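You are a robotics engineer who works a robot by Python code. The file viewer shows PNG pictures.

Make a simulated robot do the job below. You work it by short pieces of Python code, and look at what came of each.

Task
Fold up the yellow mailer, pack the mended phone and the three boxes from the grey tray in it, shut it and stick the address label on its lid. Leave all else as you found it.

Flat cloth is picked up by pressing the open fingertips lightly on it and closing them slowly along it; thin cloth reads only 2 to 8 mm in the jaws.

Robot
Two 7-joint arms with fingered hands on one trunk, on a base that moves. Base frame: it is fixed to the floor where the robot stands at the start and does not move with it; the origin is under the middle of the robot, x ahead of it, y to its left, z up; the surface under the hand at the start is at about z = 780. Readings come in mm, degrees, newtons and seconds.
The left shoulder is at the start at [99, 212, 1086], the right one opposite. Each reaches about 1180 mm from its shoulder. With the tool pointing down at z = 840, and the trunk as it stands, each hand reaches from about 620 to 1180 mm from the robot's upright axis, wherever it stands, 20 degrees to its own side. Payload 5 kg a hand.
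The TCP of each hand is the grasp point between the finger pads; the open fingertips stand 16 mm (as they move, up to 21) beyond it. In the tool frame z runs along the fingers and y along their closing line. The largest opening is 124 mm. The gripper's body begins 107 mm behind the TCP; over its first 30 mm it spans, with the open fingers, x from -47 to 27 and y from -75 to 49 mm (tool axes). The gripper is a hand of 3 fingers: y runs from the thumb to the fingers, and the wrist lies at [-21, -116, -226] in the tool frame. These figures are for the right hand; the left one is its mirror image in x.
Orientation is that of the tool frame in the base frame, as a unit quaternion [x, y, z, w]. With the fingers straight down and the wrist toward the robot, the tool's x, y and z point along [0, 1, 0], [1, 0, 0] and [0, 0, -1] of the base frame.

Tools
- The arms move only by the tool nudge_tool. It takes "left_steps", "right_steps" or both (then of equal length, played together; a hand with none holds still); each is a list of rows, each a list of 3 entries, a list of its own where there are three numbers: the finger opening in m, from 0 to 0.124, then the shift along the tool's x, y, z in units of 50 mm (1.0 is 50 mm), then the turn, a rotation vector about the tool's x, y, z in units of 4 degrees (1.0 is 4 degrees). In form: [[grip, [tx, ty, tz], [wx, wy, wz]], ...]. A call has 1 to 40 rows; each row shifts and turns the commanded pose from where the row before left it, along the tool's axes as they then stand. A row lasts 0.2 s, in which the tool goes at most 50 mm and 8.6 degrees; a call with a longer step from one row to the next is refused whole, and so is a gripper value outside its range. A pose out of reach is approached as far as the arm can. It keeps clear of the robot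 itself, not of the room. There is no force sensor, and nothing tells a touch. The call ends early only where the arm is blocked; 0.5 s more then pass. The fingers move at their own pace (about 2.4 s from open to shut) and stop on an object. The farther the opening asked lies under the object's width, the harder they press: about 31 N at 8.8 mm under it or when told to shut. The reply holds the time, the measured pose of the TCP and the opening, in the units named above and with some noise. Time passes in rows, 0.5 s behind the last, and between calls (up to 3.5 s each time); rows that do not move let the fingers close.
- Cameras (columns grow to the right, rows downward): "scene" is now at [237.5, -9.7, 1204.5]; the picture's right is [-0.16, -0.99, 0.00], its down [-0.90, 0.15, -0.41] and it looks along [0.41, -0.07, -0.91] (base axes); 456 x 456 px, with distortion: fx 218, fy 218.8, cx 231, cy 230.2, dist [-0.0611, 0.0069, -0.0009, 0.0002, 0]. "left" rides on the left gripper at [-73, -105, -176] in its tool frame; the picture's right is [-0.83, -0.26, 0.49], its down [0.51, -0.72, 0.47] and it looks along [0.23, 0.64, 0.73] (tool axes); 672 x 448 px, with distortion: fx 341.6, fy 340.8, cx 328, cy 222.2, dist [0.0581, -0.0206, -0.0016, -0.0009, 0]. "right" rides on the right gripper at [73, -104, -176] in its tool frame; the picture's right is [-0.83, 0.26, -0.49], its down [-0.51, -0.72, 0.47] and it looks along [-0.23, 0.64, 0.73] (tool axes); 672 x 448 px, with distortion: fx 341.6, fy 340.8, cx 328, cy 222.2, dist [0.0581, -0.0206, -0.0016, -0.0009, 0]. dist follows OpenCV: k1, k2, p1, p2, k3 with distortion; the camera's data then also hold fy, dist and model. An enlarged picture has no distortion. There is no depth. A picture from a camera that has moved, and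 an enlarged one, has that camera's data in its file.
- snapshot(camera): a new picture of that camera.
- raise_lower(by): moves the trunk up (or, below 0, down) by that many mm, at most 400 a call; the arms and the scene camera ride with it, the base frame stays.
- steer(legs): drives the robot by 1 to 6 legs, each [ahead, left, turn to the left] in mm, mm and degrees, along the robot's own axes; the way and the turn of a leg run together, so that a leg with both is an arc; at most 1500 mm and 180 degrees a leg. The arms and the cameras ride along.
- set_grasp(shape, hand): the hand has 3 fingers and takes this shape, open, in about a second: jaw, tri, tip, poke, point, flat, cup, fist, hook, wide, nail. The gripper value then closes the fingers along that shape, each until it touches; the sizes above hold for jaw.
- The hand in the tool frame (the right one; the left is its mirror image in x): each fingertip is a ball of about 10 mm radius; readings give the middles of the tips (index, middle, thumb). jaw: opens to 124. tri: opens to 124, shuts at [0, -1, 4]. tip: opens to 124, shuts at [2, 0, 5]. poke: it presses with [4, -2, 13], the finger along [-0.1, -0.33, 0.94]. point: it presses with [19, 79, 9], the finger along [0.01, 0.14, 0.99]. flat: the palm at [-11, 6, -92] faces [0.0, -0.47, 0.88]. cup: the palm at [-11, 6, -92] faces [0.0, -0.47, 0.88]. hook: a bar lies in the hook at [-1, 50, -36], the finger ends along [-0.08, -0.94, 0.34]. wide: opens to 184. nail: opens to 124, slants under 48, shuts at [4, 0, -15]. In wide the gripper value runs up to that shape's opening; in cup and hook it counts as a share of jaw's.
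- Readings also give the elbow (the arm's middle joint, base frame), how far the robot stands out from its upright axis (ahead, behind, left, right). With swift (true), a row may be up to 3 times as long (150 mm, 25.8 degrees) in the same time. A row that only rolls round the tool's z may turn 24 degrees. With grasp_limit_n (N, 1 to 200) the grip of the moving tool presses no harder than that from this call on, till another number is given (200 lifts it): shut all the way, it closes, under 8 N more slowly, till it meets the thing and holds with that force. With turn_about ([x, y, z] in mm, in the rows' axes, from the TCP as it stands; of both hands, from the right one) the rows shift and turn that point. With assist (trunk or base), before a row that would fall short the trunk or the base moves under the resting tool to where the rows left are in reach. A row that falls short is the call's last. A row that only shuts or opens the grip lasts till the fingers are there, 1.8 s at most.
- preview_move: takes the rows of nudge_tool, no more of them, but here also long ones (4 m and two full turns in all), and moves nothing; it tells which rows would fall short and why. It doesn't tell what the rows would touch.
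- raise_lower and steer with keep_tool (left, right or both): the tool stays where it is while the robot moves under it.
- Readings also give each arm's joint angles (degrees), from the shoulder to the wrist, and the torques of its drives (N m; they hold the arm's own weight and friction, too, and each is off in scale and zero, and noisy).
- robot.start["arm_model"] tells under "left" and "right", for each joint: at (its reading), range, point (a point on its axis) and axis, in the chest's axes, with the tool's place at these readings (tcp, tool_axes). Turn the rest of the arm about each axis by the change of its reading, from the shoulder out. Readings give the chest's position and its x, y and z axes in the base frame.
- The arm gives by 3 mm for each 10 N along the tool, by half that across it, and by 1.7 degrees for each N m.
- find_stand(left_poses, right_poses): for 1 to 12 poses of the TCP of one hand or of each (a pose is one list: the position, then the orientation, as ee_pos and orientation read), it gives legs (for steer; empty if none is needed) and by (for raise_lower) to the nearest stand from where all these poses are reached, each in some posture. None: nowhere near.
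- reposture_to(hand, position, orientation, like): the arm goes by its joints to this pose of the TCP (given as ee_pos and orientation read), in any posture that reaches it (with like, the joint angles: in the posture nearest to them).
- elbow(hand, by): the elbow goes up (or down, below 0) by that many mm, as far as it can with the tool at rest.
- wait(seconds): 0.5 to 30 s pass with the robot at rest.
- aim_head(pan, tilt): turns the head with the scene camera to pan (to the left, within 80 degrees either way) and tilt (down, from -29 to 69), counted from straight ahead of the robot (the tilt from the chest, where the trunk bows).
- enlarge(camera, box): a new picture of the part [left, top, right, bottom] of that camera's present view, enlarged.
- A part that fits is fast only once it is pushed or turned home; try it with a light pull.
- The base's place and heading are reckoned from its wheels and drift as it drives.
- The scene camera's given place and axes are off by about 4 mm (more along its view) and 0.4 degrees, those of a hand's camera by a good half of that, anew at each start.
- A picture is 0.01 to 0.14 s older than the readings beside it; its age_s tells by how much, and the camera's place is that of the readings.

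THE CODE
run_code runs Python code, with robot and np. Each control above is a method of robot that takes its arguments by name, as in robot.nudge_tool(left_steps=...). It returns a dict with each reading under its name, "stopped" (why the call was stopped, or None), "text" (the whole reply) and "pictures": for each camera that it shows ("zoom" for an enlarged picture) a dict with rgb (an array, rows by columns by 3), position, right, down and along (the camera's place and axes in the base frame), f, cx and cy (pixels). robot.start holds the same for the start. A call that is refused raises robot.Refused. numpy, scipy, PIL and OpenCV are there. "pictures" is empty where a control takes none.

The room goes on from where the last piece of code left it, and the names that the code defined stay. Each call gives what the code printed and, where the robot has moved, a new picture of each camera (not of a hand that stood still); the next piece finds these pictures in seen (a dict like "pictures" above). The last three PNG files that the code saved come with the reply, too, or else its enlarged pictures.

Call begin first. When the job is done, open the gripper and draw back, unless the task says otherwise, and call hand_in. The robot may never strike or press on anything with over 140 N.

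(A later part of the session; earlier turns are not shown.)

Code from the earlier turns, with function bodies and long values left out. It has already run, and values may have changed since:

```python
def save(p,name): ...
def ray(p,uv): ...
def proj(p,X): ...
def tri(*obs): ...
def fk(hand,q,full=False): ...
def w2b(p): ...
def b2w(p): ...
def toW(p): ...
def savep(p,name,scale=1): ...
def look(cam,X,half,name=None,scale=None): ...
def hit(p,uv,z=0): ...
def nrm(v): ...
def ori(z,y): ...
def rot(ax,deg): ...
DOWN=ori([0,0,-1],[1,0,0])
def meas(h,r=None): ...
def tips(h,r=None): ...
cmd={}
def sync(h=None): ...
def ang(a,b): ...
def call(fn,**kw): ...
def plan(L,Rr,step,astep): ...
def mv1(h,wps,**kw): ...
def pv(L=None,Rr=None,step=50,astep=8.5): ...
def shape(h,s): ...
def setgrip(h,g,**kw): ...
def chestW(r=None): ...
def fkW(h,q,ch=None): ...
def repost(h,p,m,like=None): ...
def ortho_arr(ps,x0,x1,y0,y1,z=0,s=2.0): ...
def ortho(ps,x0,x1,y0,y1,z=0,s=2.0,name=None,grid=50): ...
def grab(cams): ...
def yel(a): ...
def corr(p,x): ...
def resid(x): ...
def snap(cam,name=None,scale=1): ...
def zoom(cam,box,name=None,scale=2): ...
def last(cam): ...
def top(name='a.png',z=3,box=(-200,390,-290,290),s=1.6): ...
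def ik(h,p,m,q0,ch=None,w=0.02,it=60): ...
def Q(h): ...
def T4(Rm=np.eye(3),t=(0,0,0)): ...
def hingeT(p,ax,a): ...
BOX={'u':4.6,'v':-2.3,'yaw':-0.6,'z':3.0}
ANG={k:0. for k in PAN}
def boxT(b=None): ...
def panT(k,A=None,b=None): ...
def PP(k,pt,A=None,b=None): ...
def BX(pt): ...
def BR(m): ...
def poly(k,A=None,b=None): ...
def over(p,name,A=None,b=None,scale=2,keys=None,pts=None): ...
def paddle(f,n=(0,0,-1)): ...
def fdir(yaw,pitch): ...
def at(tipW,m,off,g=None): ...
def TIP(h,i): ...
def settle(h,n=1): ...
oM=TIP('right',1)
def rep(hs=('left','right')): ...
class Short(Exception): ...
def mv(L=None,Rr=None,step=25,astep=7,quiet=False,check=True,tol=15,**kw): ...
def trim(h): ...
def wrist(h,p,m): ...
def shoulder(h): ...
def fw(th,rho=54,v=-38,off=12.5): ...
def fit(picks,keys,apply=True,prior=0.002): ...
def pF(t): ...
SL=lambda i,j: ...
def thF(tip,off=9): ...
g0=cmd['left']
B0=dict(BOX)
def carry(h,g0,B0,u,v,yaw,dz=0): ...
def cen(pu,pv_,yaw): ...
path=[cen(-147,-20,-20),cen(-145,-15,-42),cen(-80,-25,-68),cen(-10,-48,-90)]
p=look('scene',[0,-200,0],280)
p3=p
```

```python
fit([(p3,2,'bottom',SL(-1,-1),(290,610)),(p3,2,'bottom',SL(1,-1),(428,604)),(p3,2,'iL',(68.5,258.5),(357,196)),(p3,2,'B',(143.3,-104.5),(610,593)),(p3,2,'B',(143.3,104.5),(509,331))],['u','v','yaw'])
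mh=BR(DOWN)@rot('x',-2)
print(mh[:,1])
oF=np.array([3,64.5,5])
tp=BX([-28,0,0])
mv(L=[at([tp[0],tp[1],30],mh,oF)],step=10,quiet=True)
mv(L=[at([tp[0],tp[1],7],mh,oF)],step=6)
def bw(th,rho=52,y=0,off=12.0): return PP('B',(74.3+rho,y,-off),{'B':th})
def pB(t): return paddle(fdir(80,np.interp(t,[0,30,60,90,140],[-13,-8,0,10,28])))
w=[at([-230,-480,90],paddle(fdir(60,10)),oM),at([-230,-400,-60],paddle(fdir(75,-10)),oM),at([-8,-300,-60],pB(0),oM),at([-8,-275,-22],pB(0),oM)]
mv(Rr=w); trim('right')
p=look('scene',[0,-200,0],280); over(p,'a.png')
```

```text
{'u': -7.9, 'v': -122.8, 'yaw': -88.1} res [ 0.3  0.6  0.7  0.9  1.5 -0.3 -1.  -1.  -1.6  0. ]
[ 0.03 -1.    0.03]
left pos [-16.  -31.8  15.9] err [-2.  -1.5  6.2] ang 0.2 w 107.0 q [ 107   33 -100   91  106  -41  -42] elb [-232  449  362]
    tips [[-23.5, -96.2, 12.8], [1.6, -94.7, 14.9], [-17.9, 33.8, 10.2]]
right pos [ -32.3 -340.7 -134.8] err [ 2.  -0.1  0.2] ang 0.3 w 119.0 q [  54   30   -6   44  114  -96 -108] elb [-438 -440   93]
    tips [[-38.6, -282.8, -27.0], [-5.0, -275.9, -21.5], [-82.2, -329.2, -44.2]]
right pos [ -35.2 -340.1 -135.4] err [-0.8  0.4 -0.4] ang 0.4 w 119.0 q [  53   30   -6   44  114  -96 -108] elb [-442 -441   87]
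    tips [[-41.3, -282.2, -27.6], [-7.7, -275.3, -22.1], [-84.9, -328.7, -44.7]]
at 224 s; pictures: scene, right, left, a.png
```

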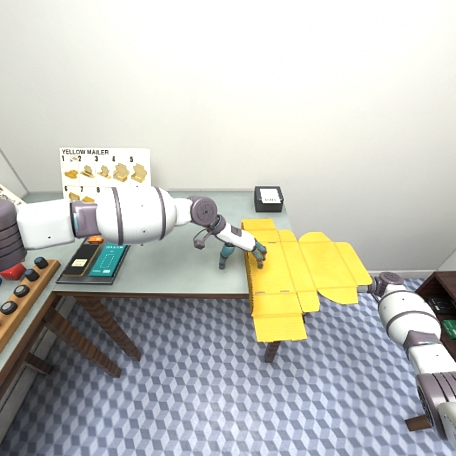

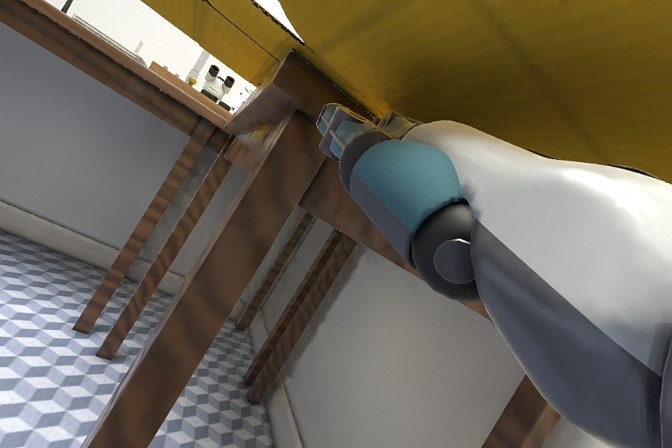

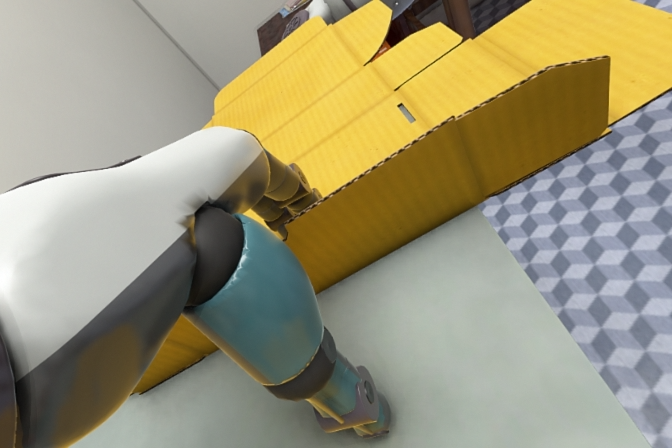

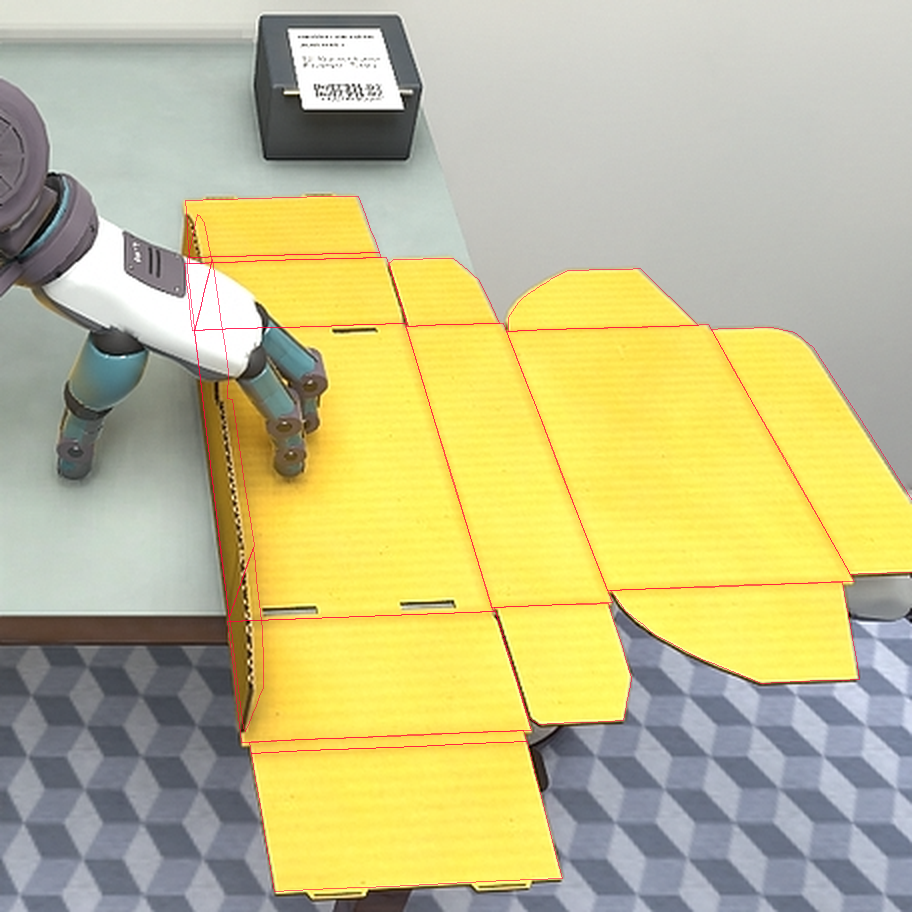

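```python
mh=BR(DOWN)@rot('x',2.5)
mv(L=[at([tp[0],tp[1],6],mh,oF)],step=3,astep=2)
mv(Rr=[at([-6,-266,-18],pB(0),oM),at([-6,-266,3],pB(0),oM),at([-6,-262,11],pB(10),oM),at(bw(30,57),pB(30),oM)],step=5)
p=look('scene',[0,-200,60],260); over(p,'a.png',{'B':30})
mv(Rr=[at(bw(t),pB(t),oM) for t in (40,50,60)],step=6); rep(['left'])
p=look('scene',[0,-200,60],260); over(p,'b.png',{'B':60})
```

```text
left pos [-16.1 -31.7  21.6] err [-2.  -1.   7.8] ang 1.4 w 109.6 q [ 109   31 -102   92  103  -43  -37] elb [-226  436  375]
    tips [[-23.4, -95.8, 14.8], [1.7, -95.6, 15.7], [-18.4, 34.3, 19.3]]
right pos [ -32.  -327.5  -86.1] err [-0.4 -0.2 -2.1] ang 0.3 w 119.0 q [ 49  32  -5  60 113 -91 -97] elb [-472 -457   85]
    tips [[-36.6, -259.9, 16.4], [-5.3, -252.1, 14.4], [-80.5, -308.3, 3.9]]
right pos [ -35.7 -324.6  -53.1] err [-1.1 -2.3 -2. ] ang 0.5 w 119.0 q [ 47  36  -7  71 109 -86 -89] elb [-488 -482   94]
    tips [[-37.1, -245.0, 41.9], [-3.3, -237.1, 41.3], [-82.1, -293.8, 34.8]]
left pos [-15.8 -32.6  26. ] err [-1.8 -1.9 12.2] ang 2.6 w 109.2 q [ 109   32 -101   92  104  -42  -38] elb [-228  442  372]
    tips [[-23.1, -96.8, 20.4], [1.5, -95.3, 21.7], [-18.1, 33.4, 22.4]]
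at 230 s; pictures: scene, right, left, a.png, b.png
```

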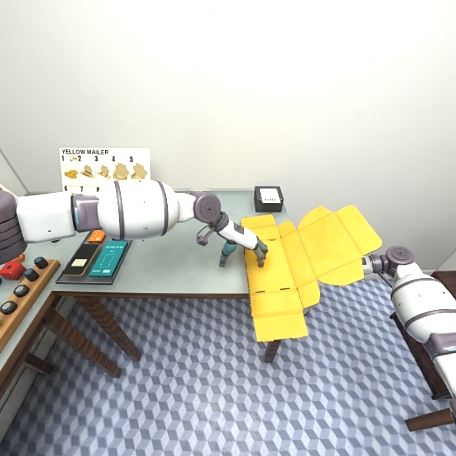

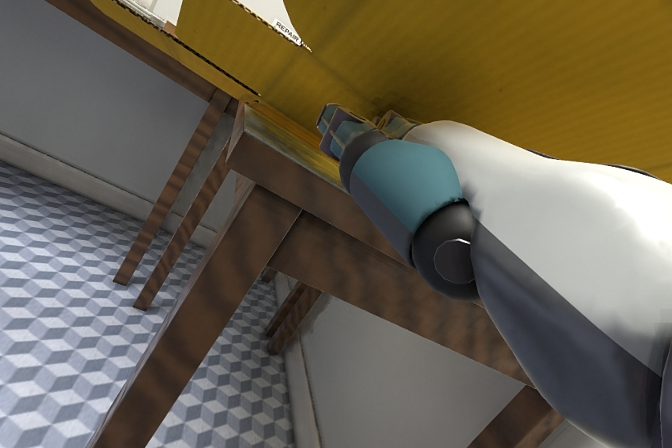

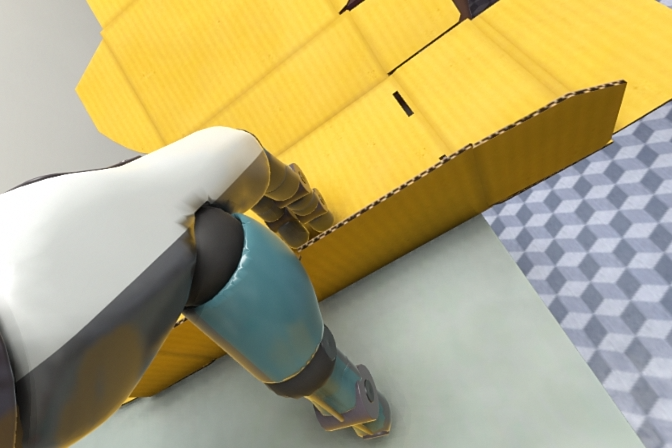

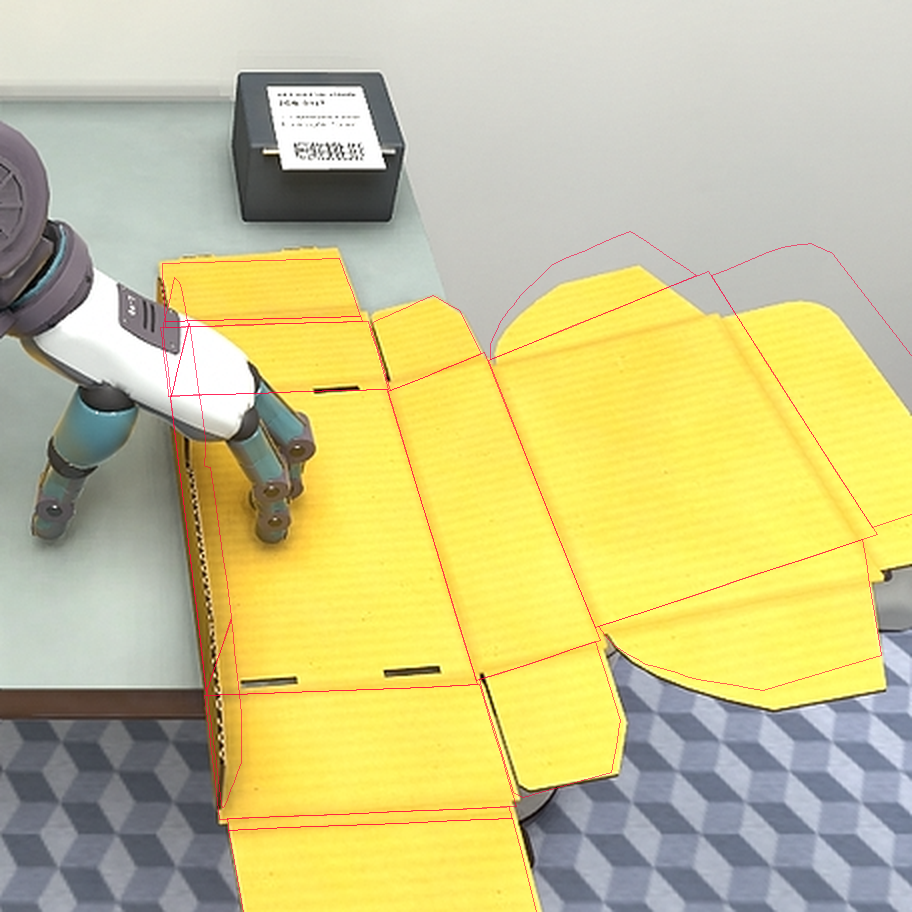

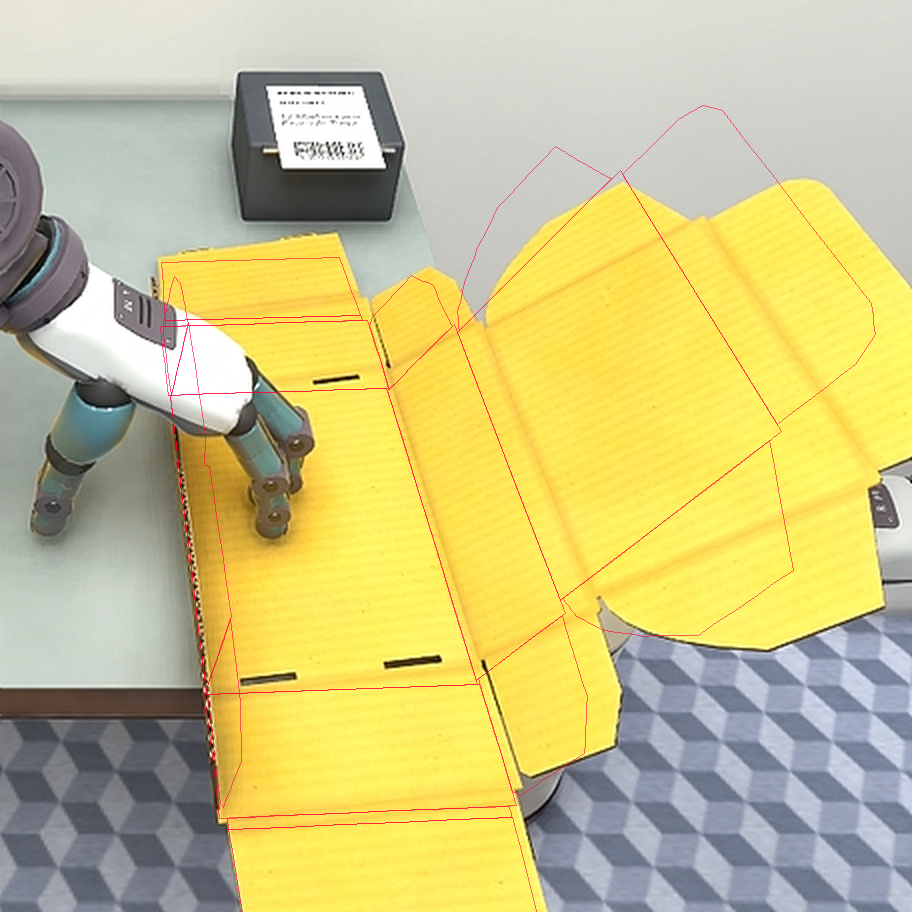

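```python
mv(Rr=[at(bw(45),pB(45),oM),at(bw(30,56,off=14),pB(30),oM)],step=6,quiet=True)
mv(L=[at([tp[0],tp[1],24],mh,oF)],step=6,quiet=True)
tp=BX([16,0,0]); oF=np.array([3,72,5])
mv(L=[at([tp[0],tp[1],24],mh,oF,124)],step=10,quiet=True); call('wait',seconds=0.6)
mv(L=[at([tp[0],tp[1],6],mh,oF)],step=6)
mv(Rr=[at(bw(t),pB(t),oM) for t in (40,50,60,70)],step=6); rep(['left'])
p=look('scene',[0,-180,80],260); over(p,'a.png',{'B':65})
mv(Rr=[at(bw(t),pB(t),oM) for t in (80,90,100)],step=6); rep(['left'])
p=look('scene',[0,-180,80],260); over(p,'b.png',{'B':95})
```

```text
left pos [-13.2 -68.2  20.2] err [-0.4 -1.   6.1] ang 1.3 w 117.2 q [ 109   28 -102   90  102  -42  -34] elb [-213  411  372]
    tips [[-20.2, -139.2, 15.3], [4.2, -139.2, 14.6], [-15.4, 3.6, 20.1]]
right pos [ -34.9 -319.4  -39.9] err [ 0.9  0.7 -0.1] ang 0.4 w 119.0 q [ 47  38  -8  75 107 -84 -85] elb [-490 -493  100]
    tips [[-35.4, -233.9, 49.7], [-2.6, -226.6, 57.1], [-80.2, -283.2, 46.5]]
left pos [-13.1 -68.1  20.1] err [-0.3 -0.9  6. ] ang 1.3 w 115.3 q [ 109   28 -102   90  102  -42  -35] elb [-214  411  372]
    tips [[-20.0, -139.1, 15.1], [5.7, -139.8, 13.0], [-15.5, 3.7, 20.0]]
right pos [ -37.5 -307.6  -13. ] err [ 1.7  0.4 -0.6] ang 0.4 w 119.0 q [ 48  41 -12  84 100 -82 -76] elb [-494 -508  120]
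    tips [[-35.7, -208.2, 61.0], [-3.0, -199.9, 59.5], [-80.5, -257.2, 67.2]]
left pos [-13.  -68.2  20.6] err [-0.2 -1.   6.5] ang 1.4 w 115.9 q [ 109   28 -102   90  102  -42  -35] elb [-214  411  372]
    tips [[-19.9, -139.2, 15.8], [4.4, -139.4, 14.3], [-15.2, 3.6, 20.4]]
at 244 s; pictures: scene, right, left, a.png, b.png
```

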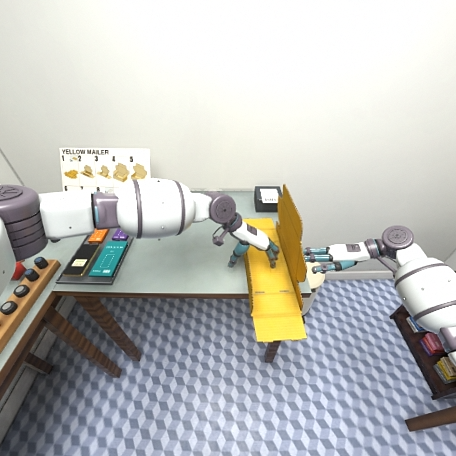

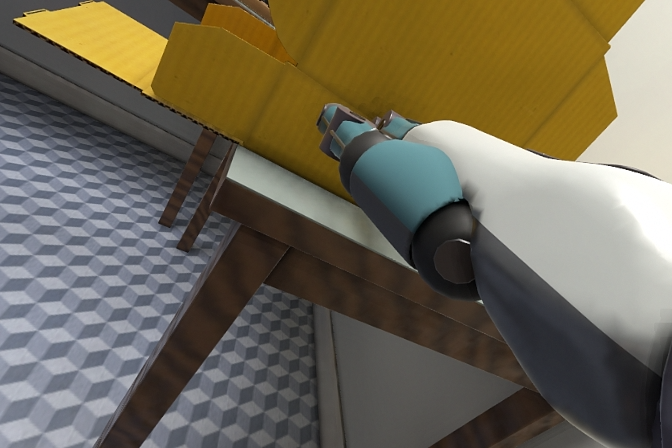

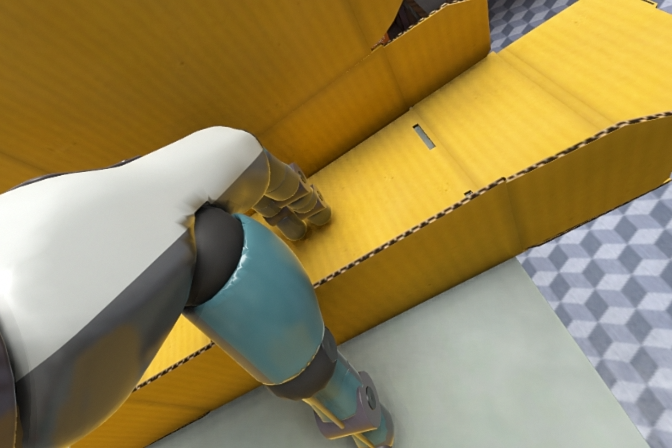

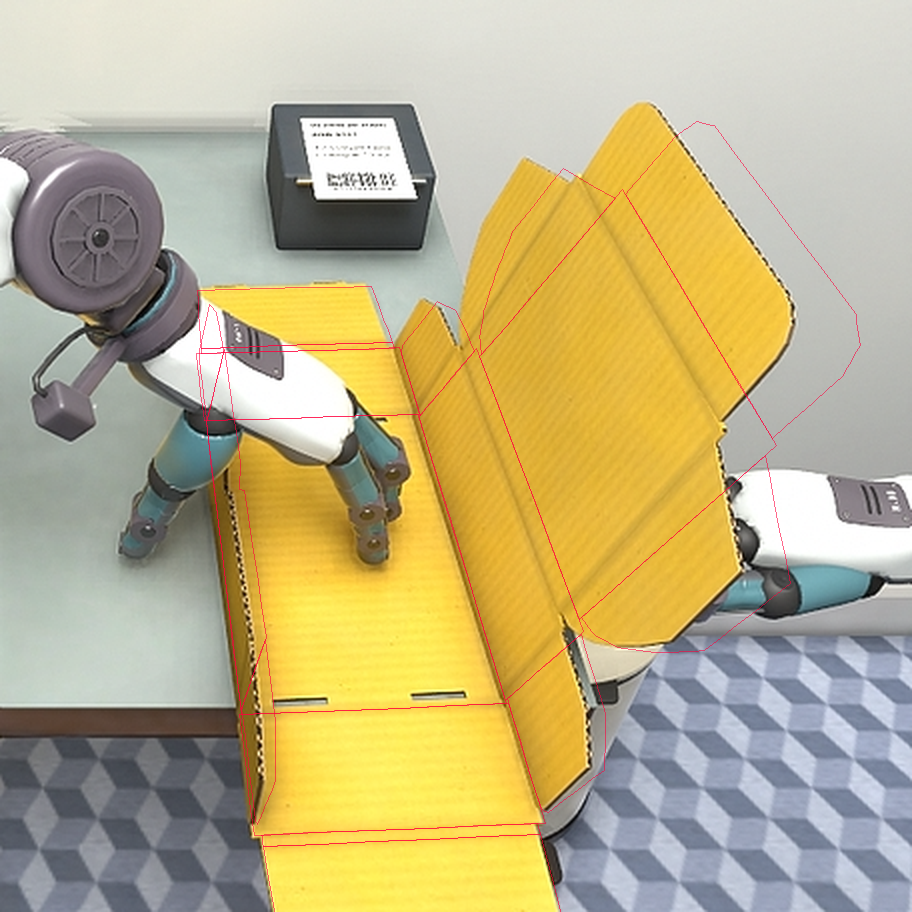

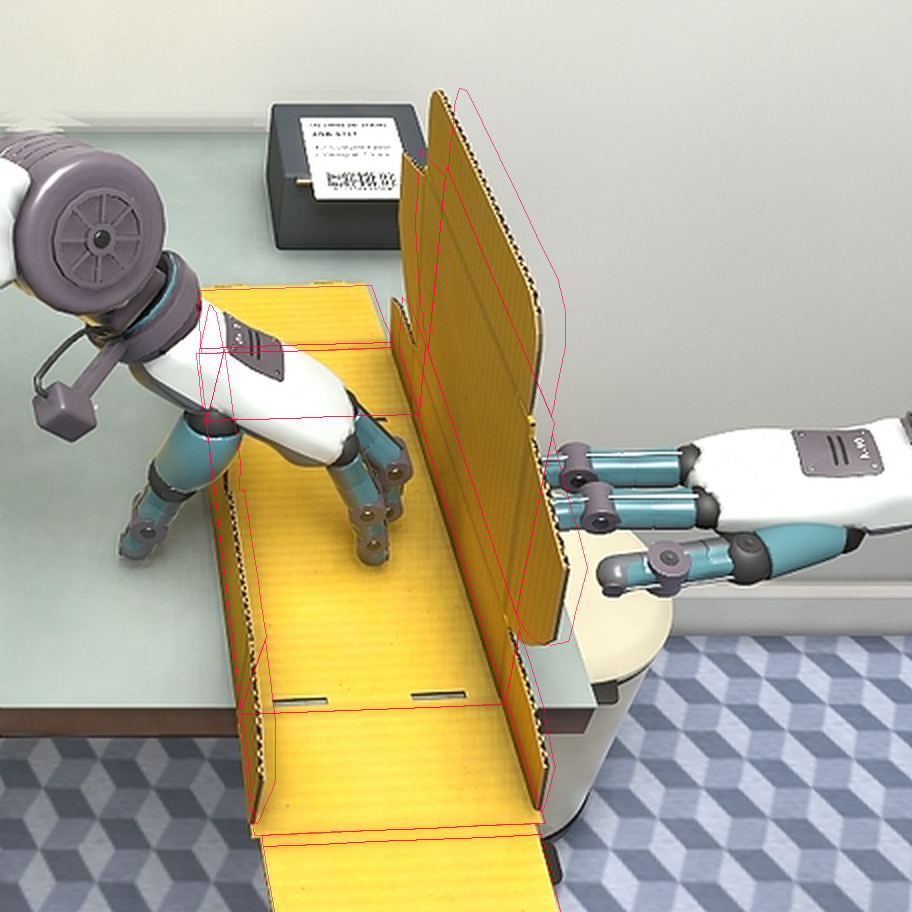

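```python
mv(Rr=[at(bw(t,off=14),pB(t),oM) for t in (85,70,55,45)],step=8,quiet=True)
p=look('scene',[0,-180,80],260); over(p,'a.png',{'B':60})
mv(L=[at([tp[0],tp[1],24],mh,oF)],step=6,quiet=True)
tp=BX([-32,0,0]); oF=np.array([3,66,5]); mh=BR(DOWN)@rot('x',2)
mv(L=[at([tp[0],tp[1],24],mh,oF,110)],step=10,quiet=True); call('wait',seconds=0.6)
mv(L=[at([tp[0],tp[1],6],mh,oF)],step=6)
mv(Rr=[at(bw(t,48),pB(t),oM) for t in (60,75,90,100,110,120,125)],step=6); rep(['left'])
p3=look('scene',[0,-130,100],230); over(p3,'b.png',{'B':122})
def thB(tip,off=9):
    q=(np.linalg.inv(boxT())@np.r_[tip,1])[:3]; du=q[0]-74.3; dz=q[2]; r=np.hypot(du,dz)
    return round(np.degrees(np.arctan2(dz,du)+np.arcsin(off/r)),1),round(r,1)
print([thB(t) for t in tips('right')[:2]])
```

```text
left pos [-14.3 -26.2  20.3] err [-0. -1.  7.] ang 1.2 w 107.8 q [ 108   32 -101   92  103  -43  -38] elb [-227  442  371]
    tips [[-21.7, -90.6, 14.5], [2.8, -89.8, 15.1], [-17.0, 40.0, 17.5]]
right pos [ -40.8 -295.9   -1.9] err [ 0.8  1.  -0.9] ang 0.4 w 119.0 q [ 50  43 -16  90  93 -81 -68] elb [-481 -520  132]
    tips [[-37.6, -186.3, 55.7], [-5.2, -178.8, 52.7], [-82.1, -233.7, 70.5]]
left pos [-15.8 -25.7  19.8] err [-1.5 -0.6  6.5] ang 1.4 w 109.3 q [ 108   32 -101   92  103  -43  -39] elb [-229  444  371]
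    tips [[-23.3, -90.2, 14.3], [0.8, -90.3, 14.5], [-18.4, 40.5, 16.8]]
[(np.float64(112.9), np.float64(52.6)), (np.float64(120.8), np.float64(51.6))]
at 259 s; pictures: scene, right, left, a.png, b.png
```

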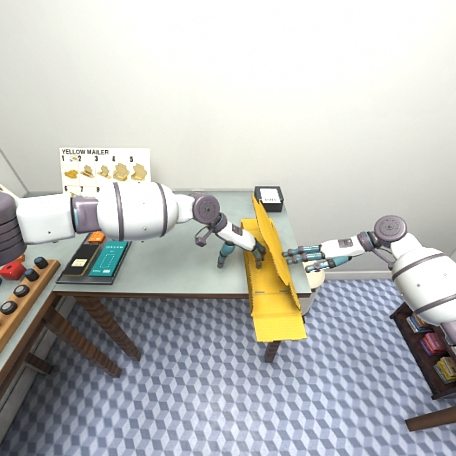

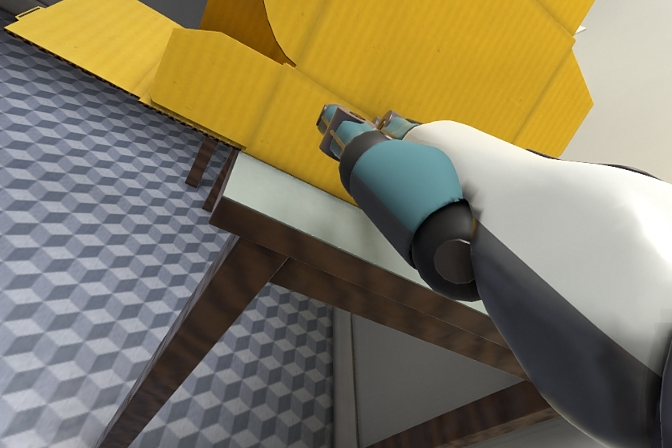

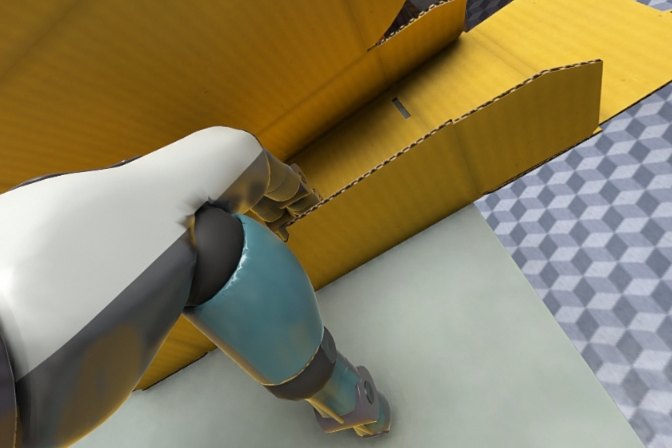

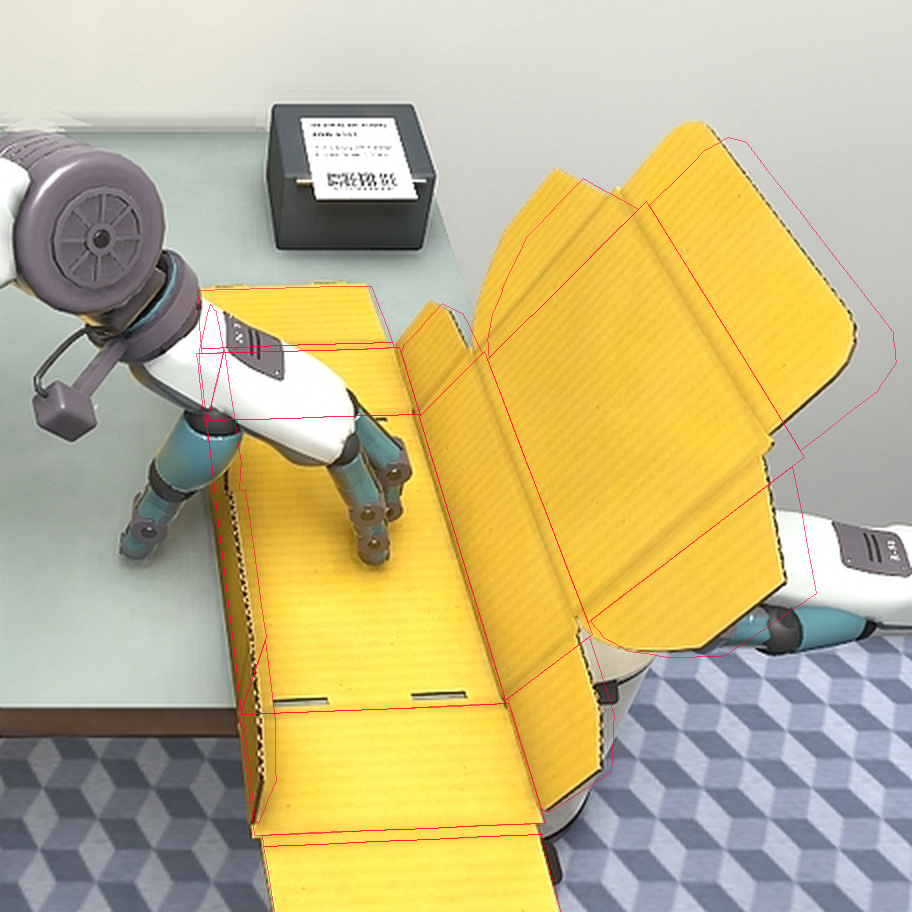

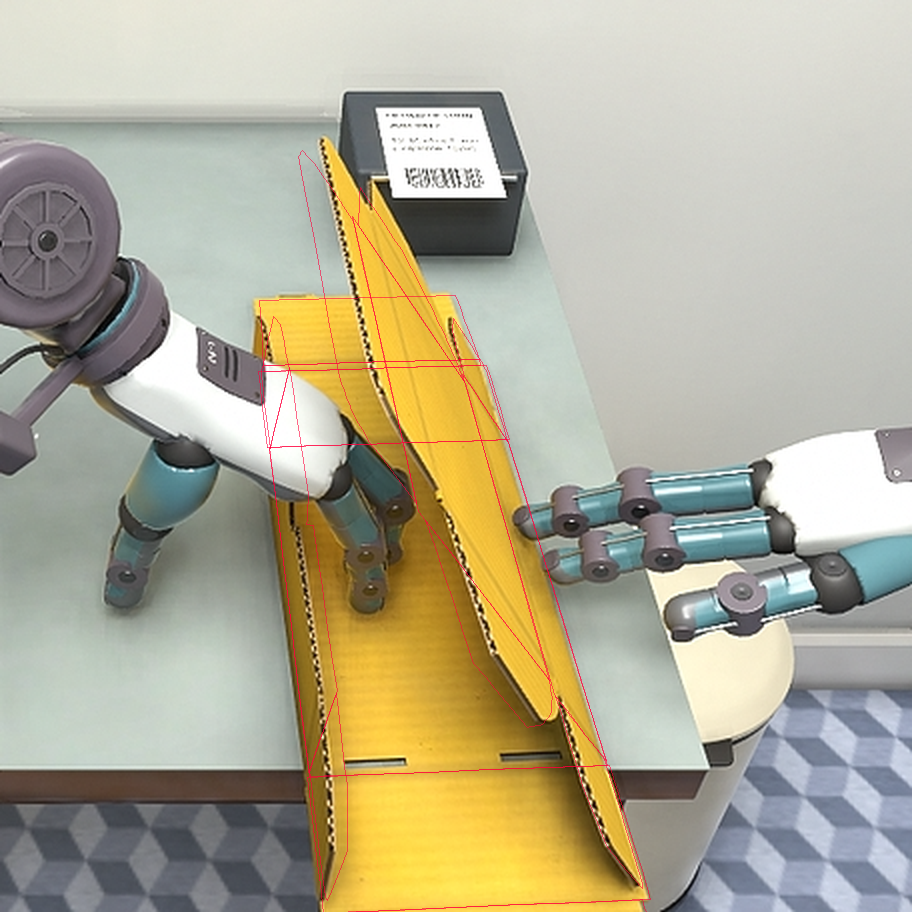

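```python
mv(Rr=[at(bw(t,off=14),pB(t),oM) for t in (110,95,80,65)],step=8,quiet=True); call('wait',seconds=2)
p3=look('scene',[0,-150,100],250); over(p3,'a.png',{'B':80,'F':90})
```

```text
at 263 s; pictures: scene, right, a.png
```

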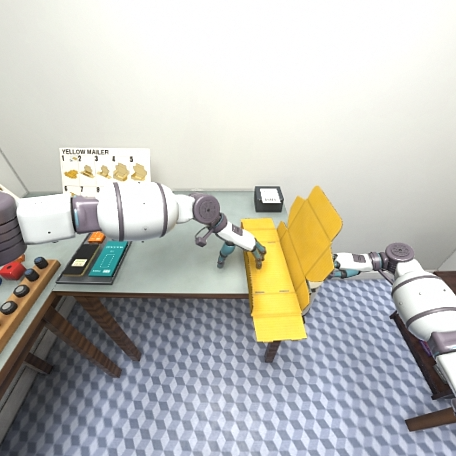

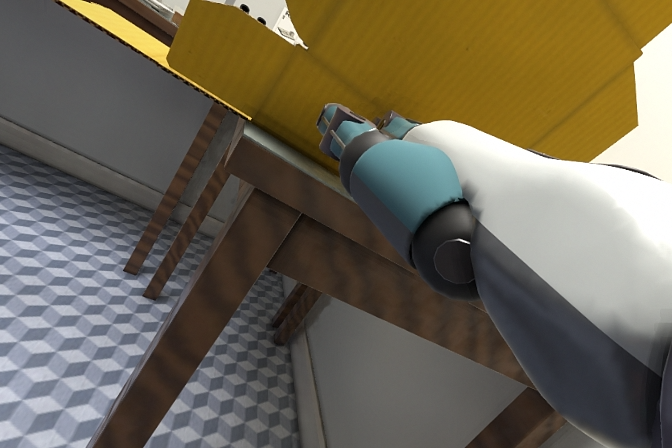

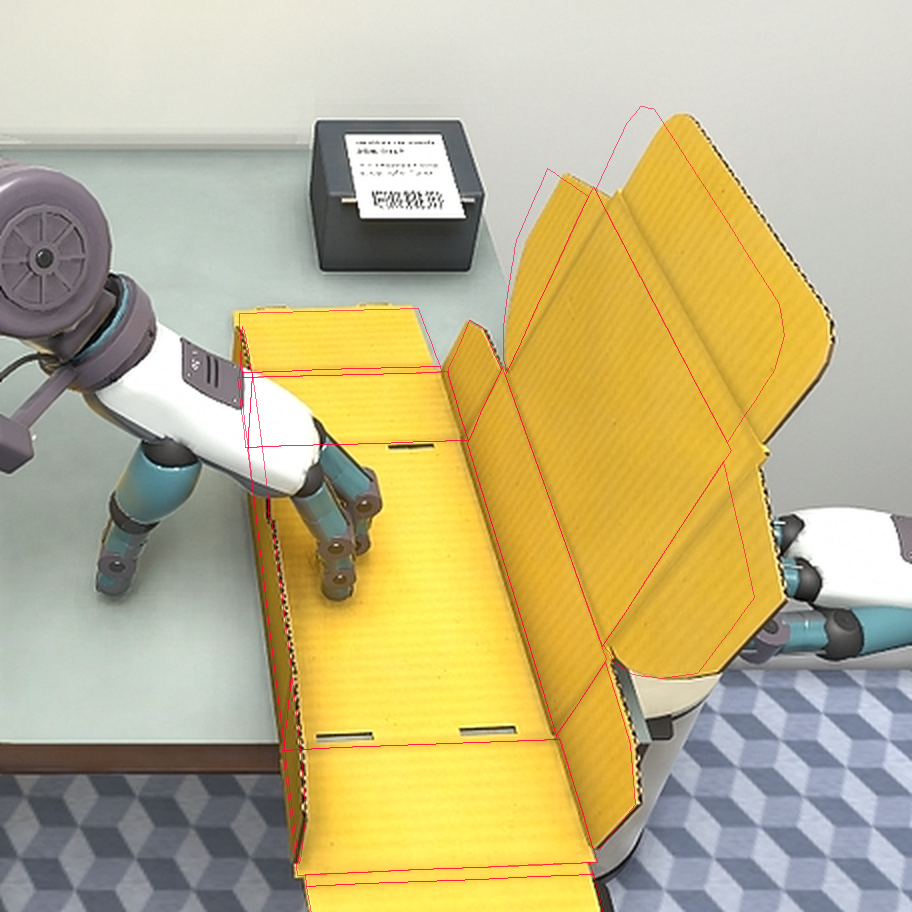

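```python
fit([(p3,2,'bottom',SL(-1,-1),(344,736)),(p3,2,'bottom',SL(1,-1),(488,731)),(p3,2,'bottom',SL(1,1),(411,446)),(p3,2,'lid',(287,-104.5),(766,456)),(p3,2,'lid',(287,104.5),(618,190)),(p3,2,'eBR',(125,-182),(639,803)),(p3,2,'eFR',(-124,-182),(303,845))],['u','v','yaw','B','lid','F'])
mv(Rr=[at(bw(t,48),pB(t),oM) for t in (75,90,100,110,120,130,140)],step=6); rep(['left'])
print([thB(t) for t in tips('right')[:2]])
p3=look('scene',[0,-130,100],230); over(p3,'b.png',{'B':134,'lid':0})
```

```text
{'u': -10.3, 'v': -119.3, 'yaw': -86.7, 'B': 78.8, 'lid': -6.4, 'F': 85.9} res [ 1.6  4.   1.3  2.  -1.9  2.5  1.5 -0.4 -1.6  1.1  0.1  0.8 -0.9 -8.8]
right pos [ -42.3 -286.9    5.4] err [ 1.7 -0.5  0.9] ang 0.9 w 119.0 q [ 52  44 -19  93  88 -81 -63] elb [-475 -522  140]
    tips [[-37.2, -172.7, 53.2], [-4.5, -164.9, 49.6], [-81.8, -218.3, 72.9]]
left pos [-15.7 -25.6  19.5] err [-1.5 -0.4  6.2] ang 1.4 w 108.7 q [ 108   32 -101   92  103  -43  -39] elb [-229  444  371]
    tips [[-23.1, -90.1, 14.0], [3.0, -89.7, 13.5], [-18.5, 40.6, 16.4]]
[(np.float64(124.5), np.float64(53.7)), (np.float64(132.0), np.float64(53.4))]
at 266 s; pictures: scene, right, b.png
```

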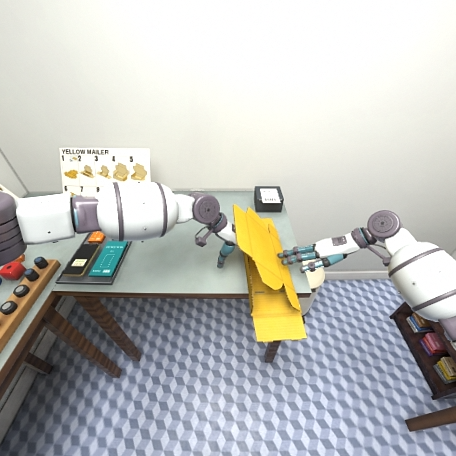

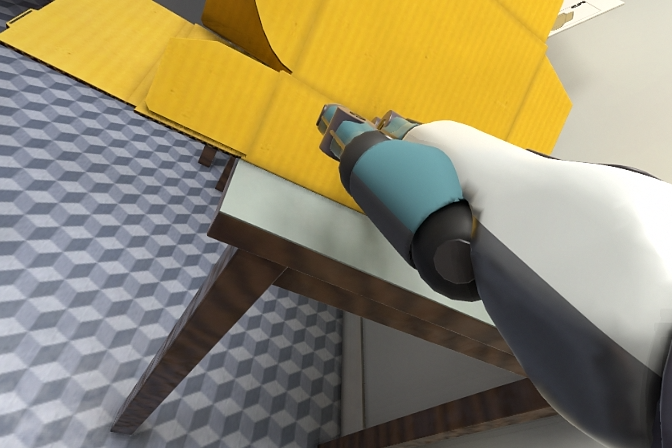

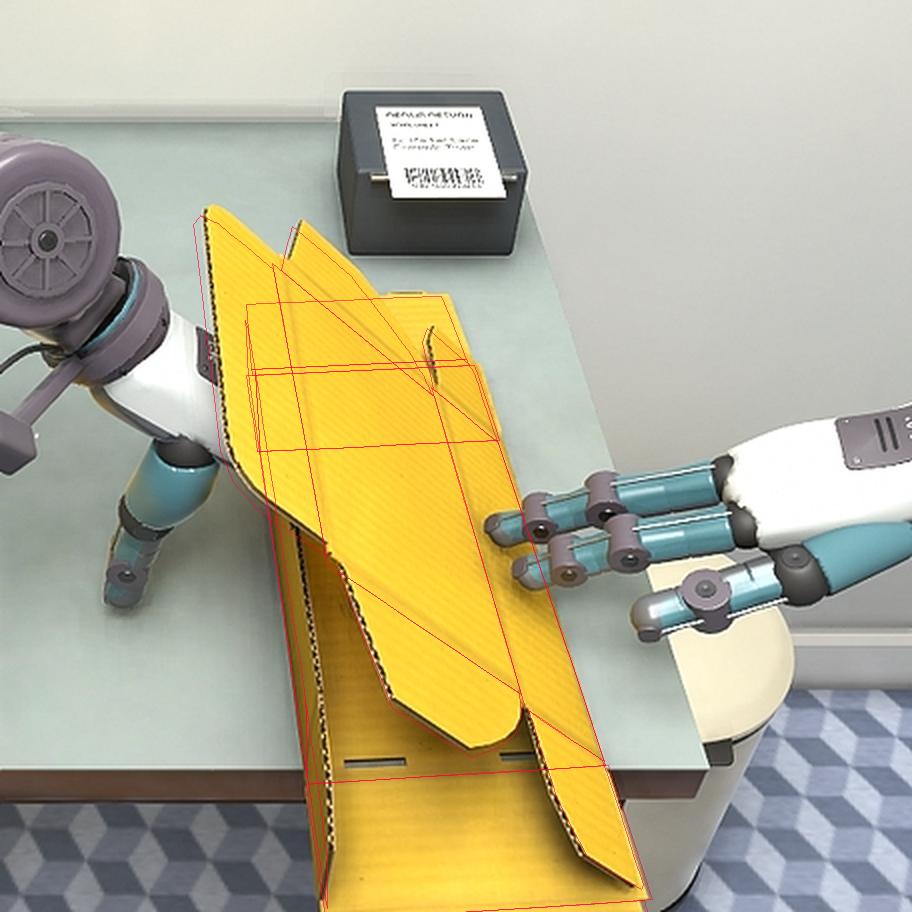

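```python
BOX.update(u=-7.5,v=-121.5,yaw=-87.8); ANG.update(lid=0,F=90)
mv(Rr=[at(bw(t,off=14),pB(t),oM) for t in (125,110,95,80)]+[at(bw(80,off=14)+[-20,-60,10],pB(90),oM)],step=8,quiet=True); call('wait',seconds=2)
p3=look('scene',[0,-150,100],250); over(p3,'a.png',{'B':88,'F':90})
p2=snap('left'); over(p2,'b.png',{'B':88,'F':90},scale=1.5)
```

```text
at 272 s; pictures: scene, right, a.png, b.png
```

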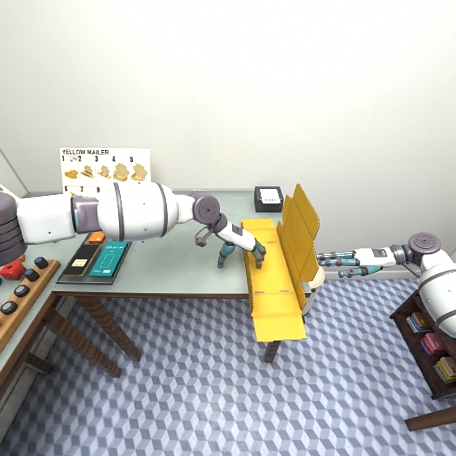

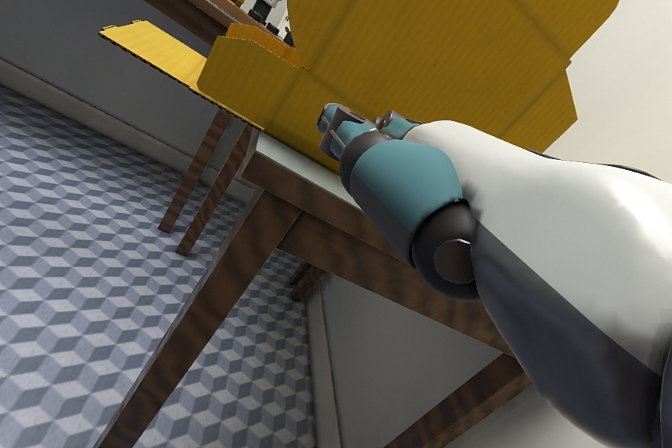

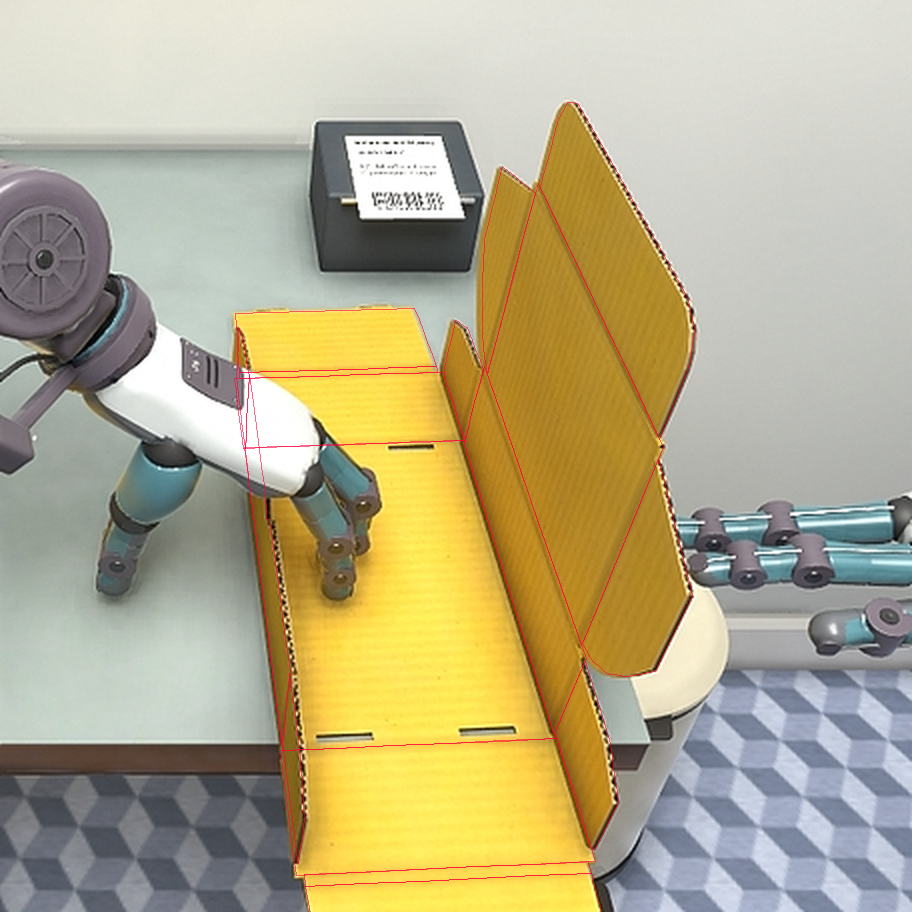

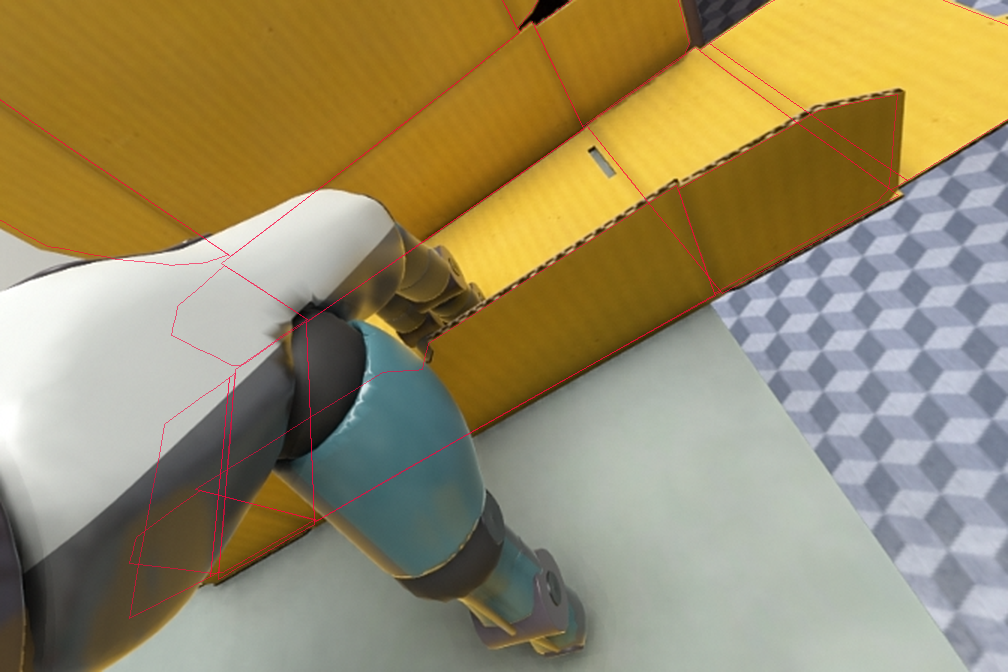

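```python
ANG.update(B=88,F=90,lid=0)
mv(L=[at([tp[0],tp[1],24],mh,oF)],step=6,quiet=True)
tp=BX([-12,38,0])
mv(L=[at([tp[0],tp[1],24],mh,oF)],step=15,quiet=True)
mv(L=[at([tp[0],tp[1],7],mh,oF)],step=6)
def ear(k,th,rho=48,h=38,off=11.5):
    sx=1 if k[1]=='B' else -1; sy=1 if k[2]=='L' else -1
    return PP(k,(sx*(74.3+h),sy*(112.5+rho),-off),{k:th})
def thE(k,tip,off=9):
    sx=1 if k[1]=='B' else -1; sy=1 if k[2]=='L' else -1
    q=(np.linalg.inv(panT(k[1]))@np.r_[tip,1])[:3]; dy=sy*q[1]-112.5; dz=q[2]; r=np.hypot(dy,dz)
    return round(np.degrees(np.arctan2(dz,dy)+np.arcsin(off/r)),1),round(r,1)
def pE(t): return paddle(fdir(max(10,80-t),18))
mv(Rr=[at(ear('eBR',0,off=40),pE(0),oM)],step=15)
mv(Rr=[at(ear('eBR',t),pE(t),oM) for t in range(0,131,10)],step=10,astep=6)
print([thE('eBR',t) for t in tips('right')[:2]])
p3=look('scene',[-80,-150,50],170); over(p3,'a.png',{'eBR':128})
mv(Rr=[at(ear('eBR',t,off=14),pE(t),oM) for t in (115,100,85,70)]+[at(ear('eBR',70,off=14)+[-60,0,0],pE(70),oM)],step=10,quiet=True); call('wait',seconds=1)
p3=look('scene',[-80,-150,50],170); over(p3,'b.png',{'eBR':85})
```

```text
left pos [ 25.  -43.3  19.1] err [ 0.2 -0.9  4.8] ang 0.9 w 108.2 q [ 108   28 -100   84  106  -45  -42] elb [-213  409  367]
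    tips [[17.8, -107.8, 13.1], [41.9, -106.9, 13.1], [21.9, 22.8, 16.6]]
right pos [-196.6 -354.9  -21.1] err [ 1.6  1.4 -0.9] ang 0.1 w 119.0 q [ 22  52   2 104 104 -77 -76] elb [-649 -578  155]
    tips [[-194.3, -249.7, 44.3], [-161.8, -245.6, 30.4], [-238.9, -298.2, 55.2]]
right pos [-215.5 -162.   -17.5] err [-0.6  0.5 -0.2] ang 0.1 w 119.0 q [  6  12  -4 139   8 -61   3] elb [-791 -303    2]
    tips [[-115.9, -128.1, 48.0], [-97.4, -155.1, 44.9], [-176.7, -102.8, 58.7]]
[(np.float64(100.1), np.float64(73.4)), (np.float64(125.5), np.float64(50.3))]
Traceback (most recent call last):
  File "code40", line 19, in <module>
    mv(Rr=[at(ear('eBR',t,off=14),pE(t),oM) for t in (115,100,85,70)]+[at(ear('eBR',70,off=14)+[-60,0,0],pE(70),oM)],step=10,quiet=True); call('wait',seconds=1)
    ~~^^^^^^^^^^^^^^^^^^^^^^^^^^^^^^^^^^^^^^^^^^^^^^^^^^^^^^^^^^^^^^^^^^^^^^^^^^^^^^^^^^^^^^^^^^^^^^^^^^^^^^^^^^^^^^^^^^^^^^^^^^^^^^^^^^
  File "code21", line 15, in mv
    if 'every row is in reach' not in t: raise Short(t[:700])
                                         ^^^^^^^^^^^^^^^^^^^^
Short: right hand would fall short: row 9, 10, 11, 12, 13, 14 (row 9: joint 4 at its end (1 is at the shoulder); short by 4.0 mm and 0.0 degrees; the last pose is in reach with the trunk moved by 50.0 mm; with assist the robot looks for a place from which the rows are in reach)
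right fingertips at the last pose, as now bent (base frame): [[114.0, -239.0, 827.0], [121.0, -272.0, 825.0], [68.0, -192.0, 838.0]]
at 285 s; pictures: scene, right, left, a.png
```

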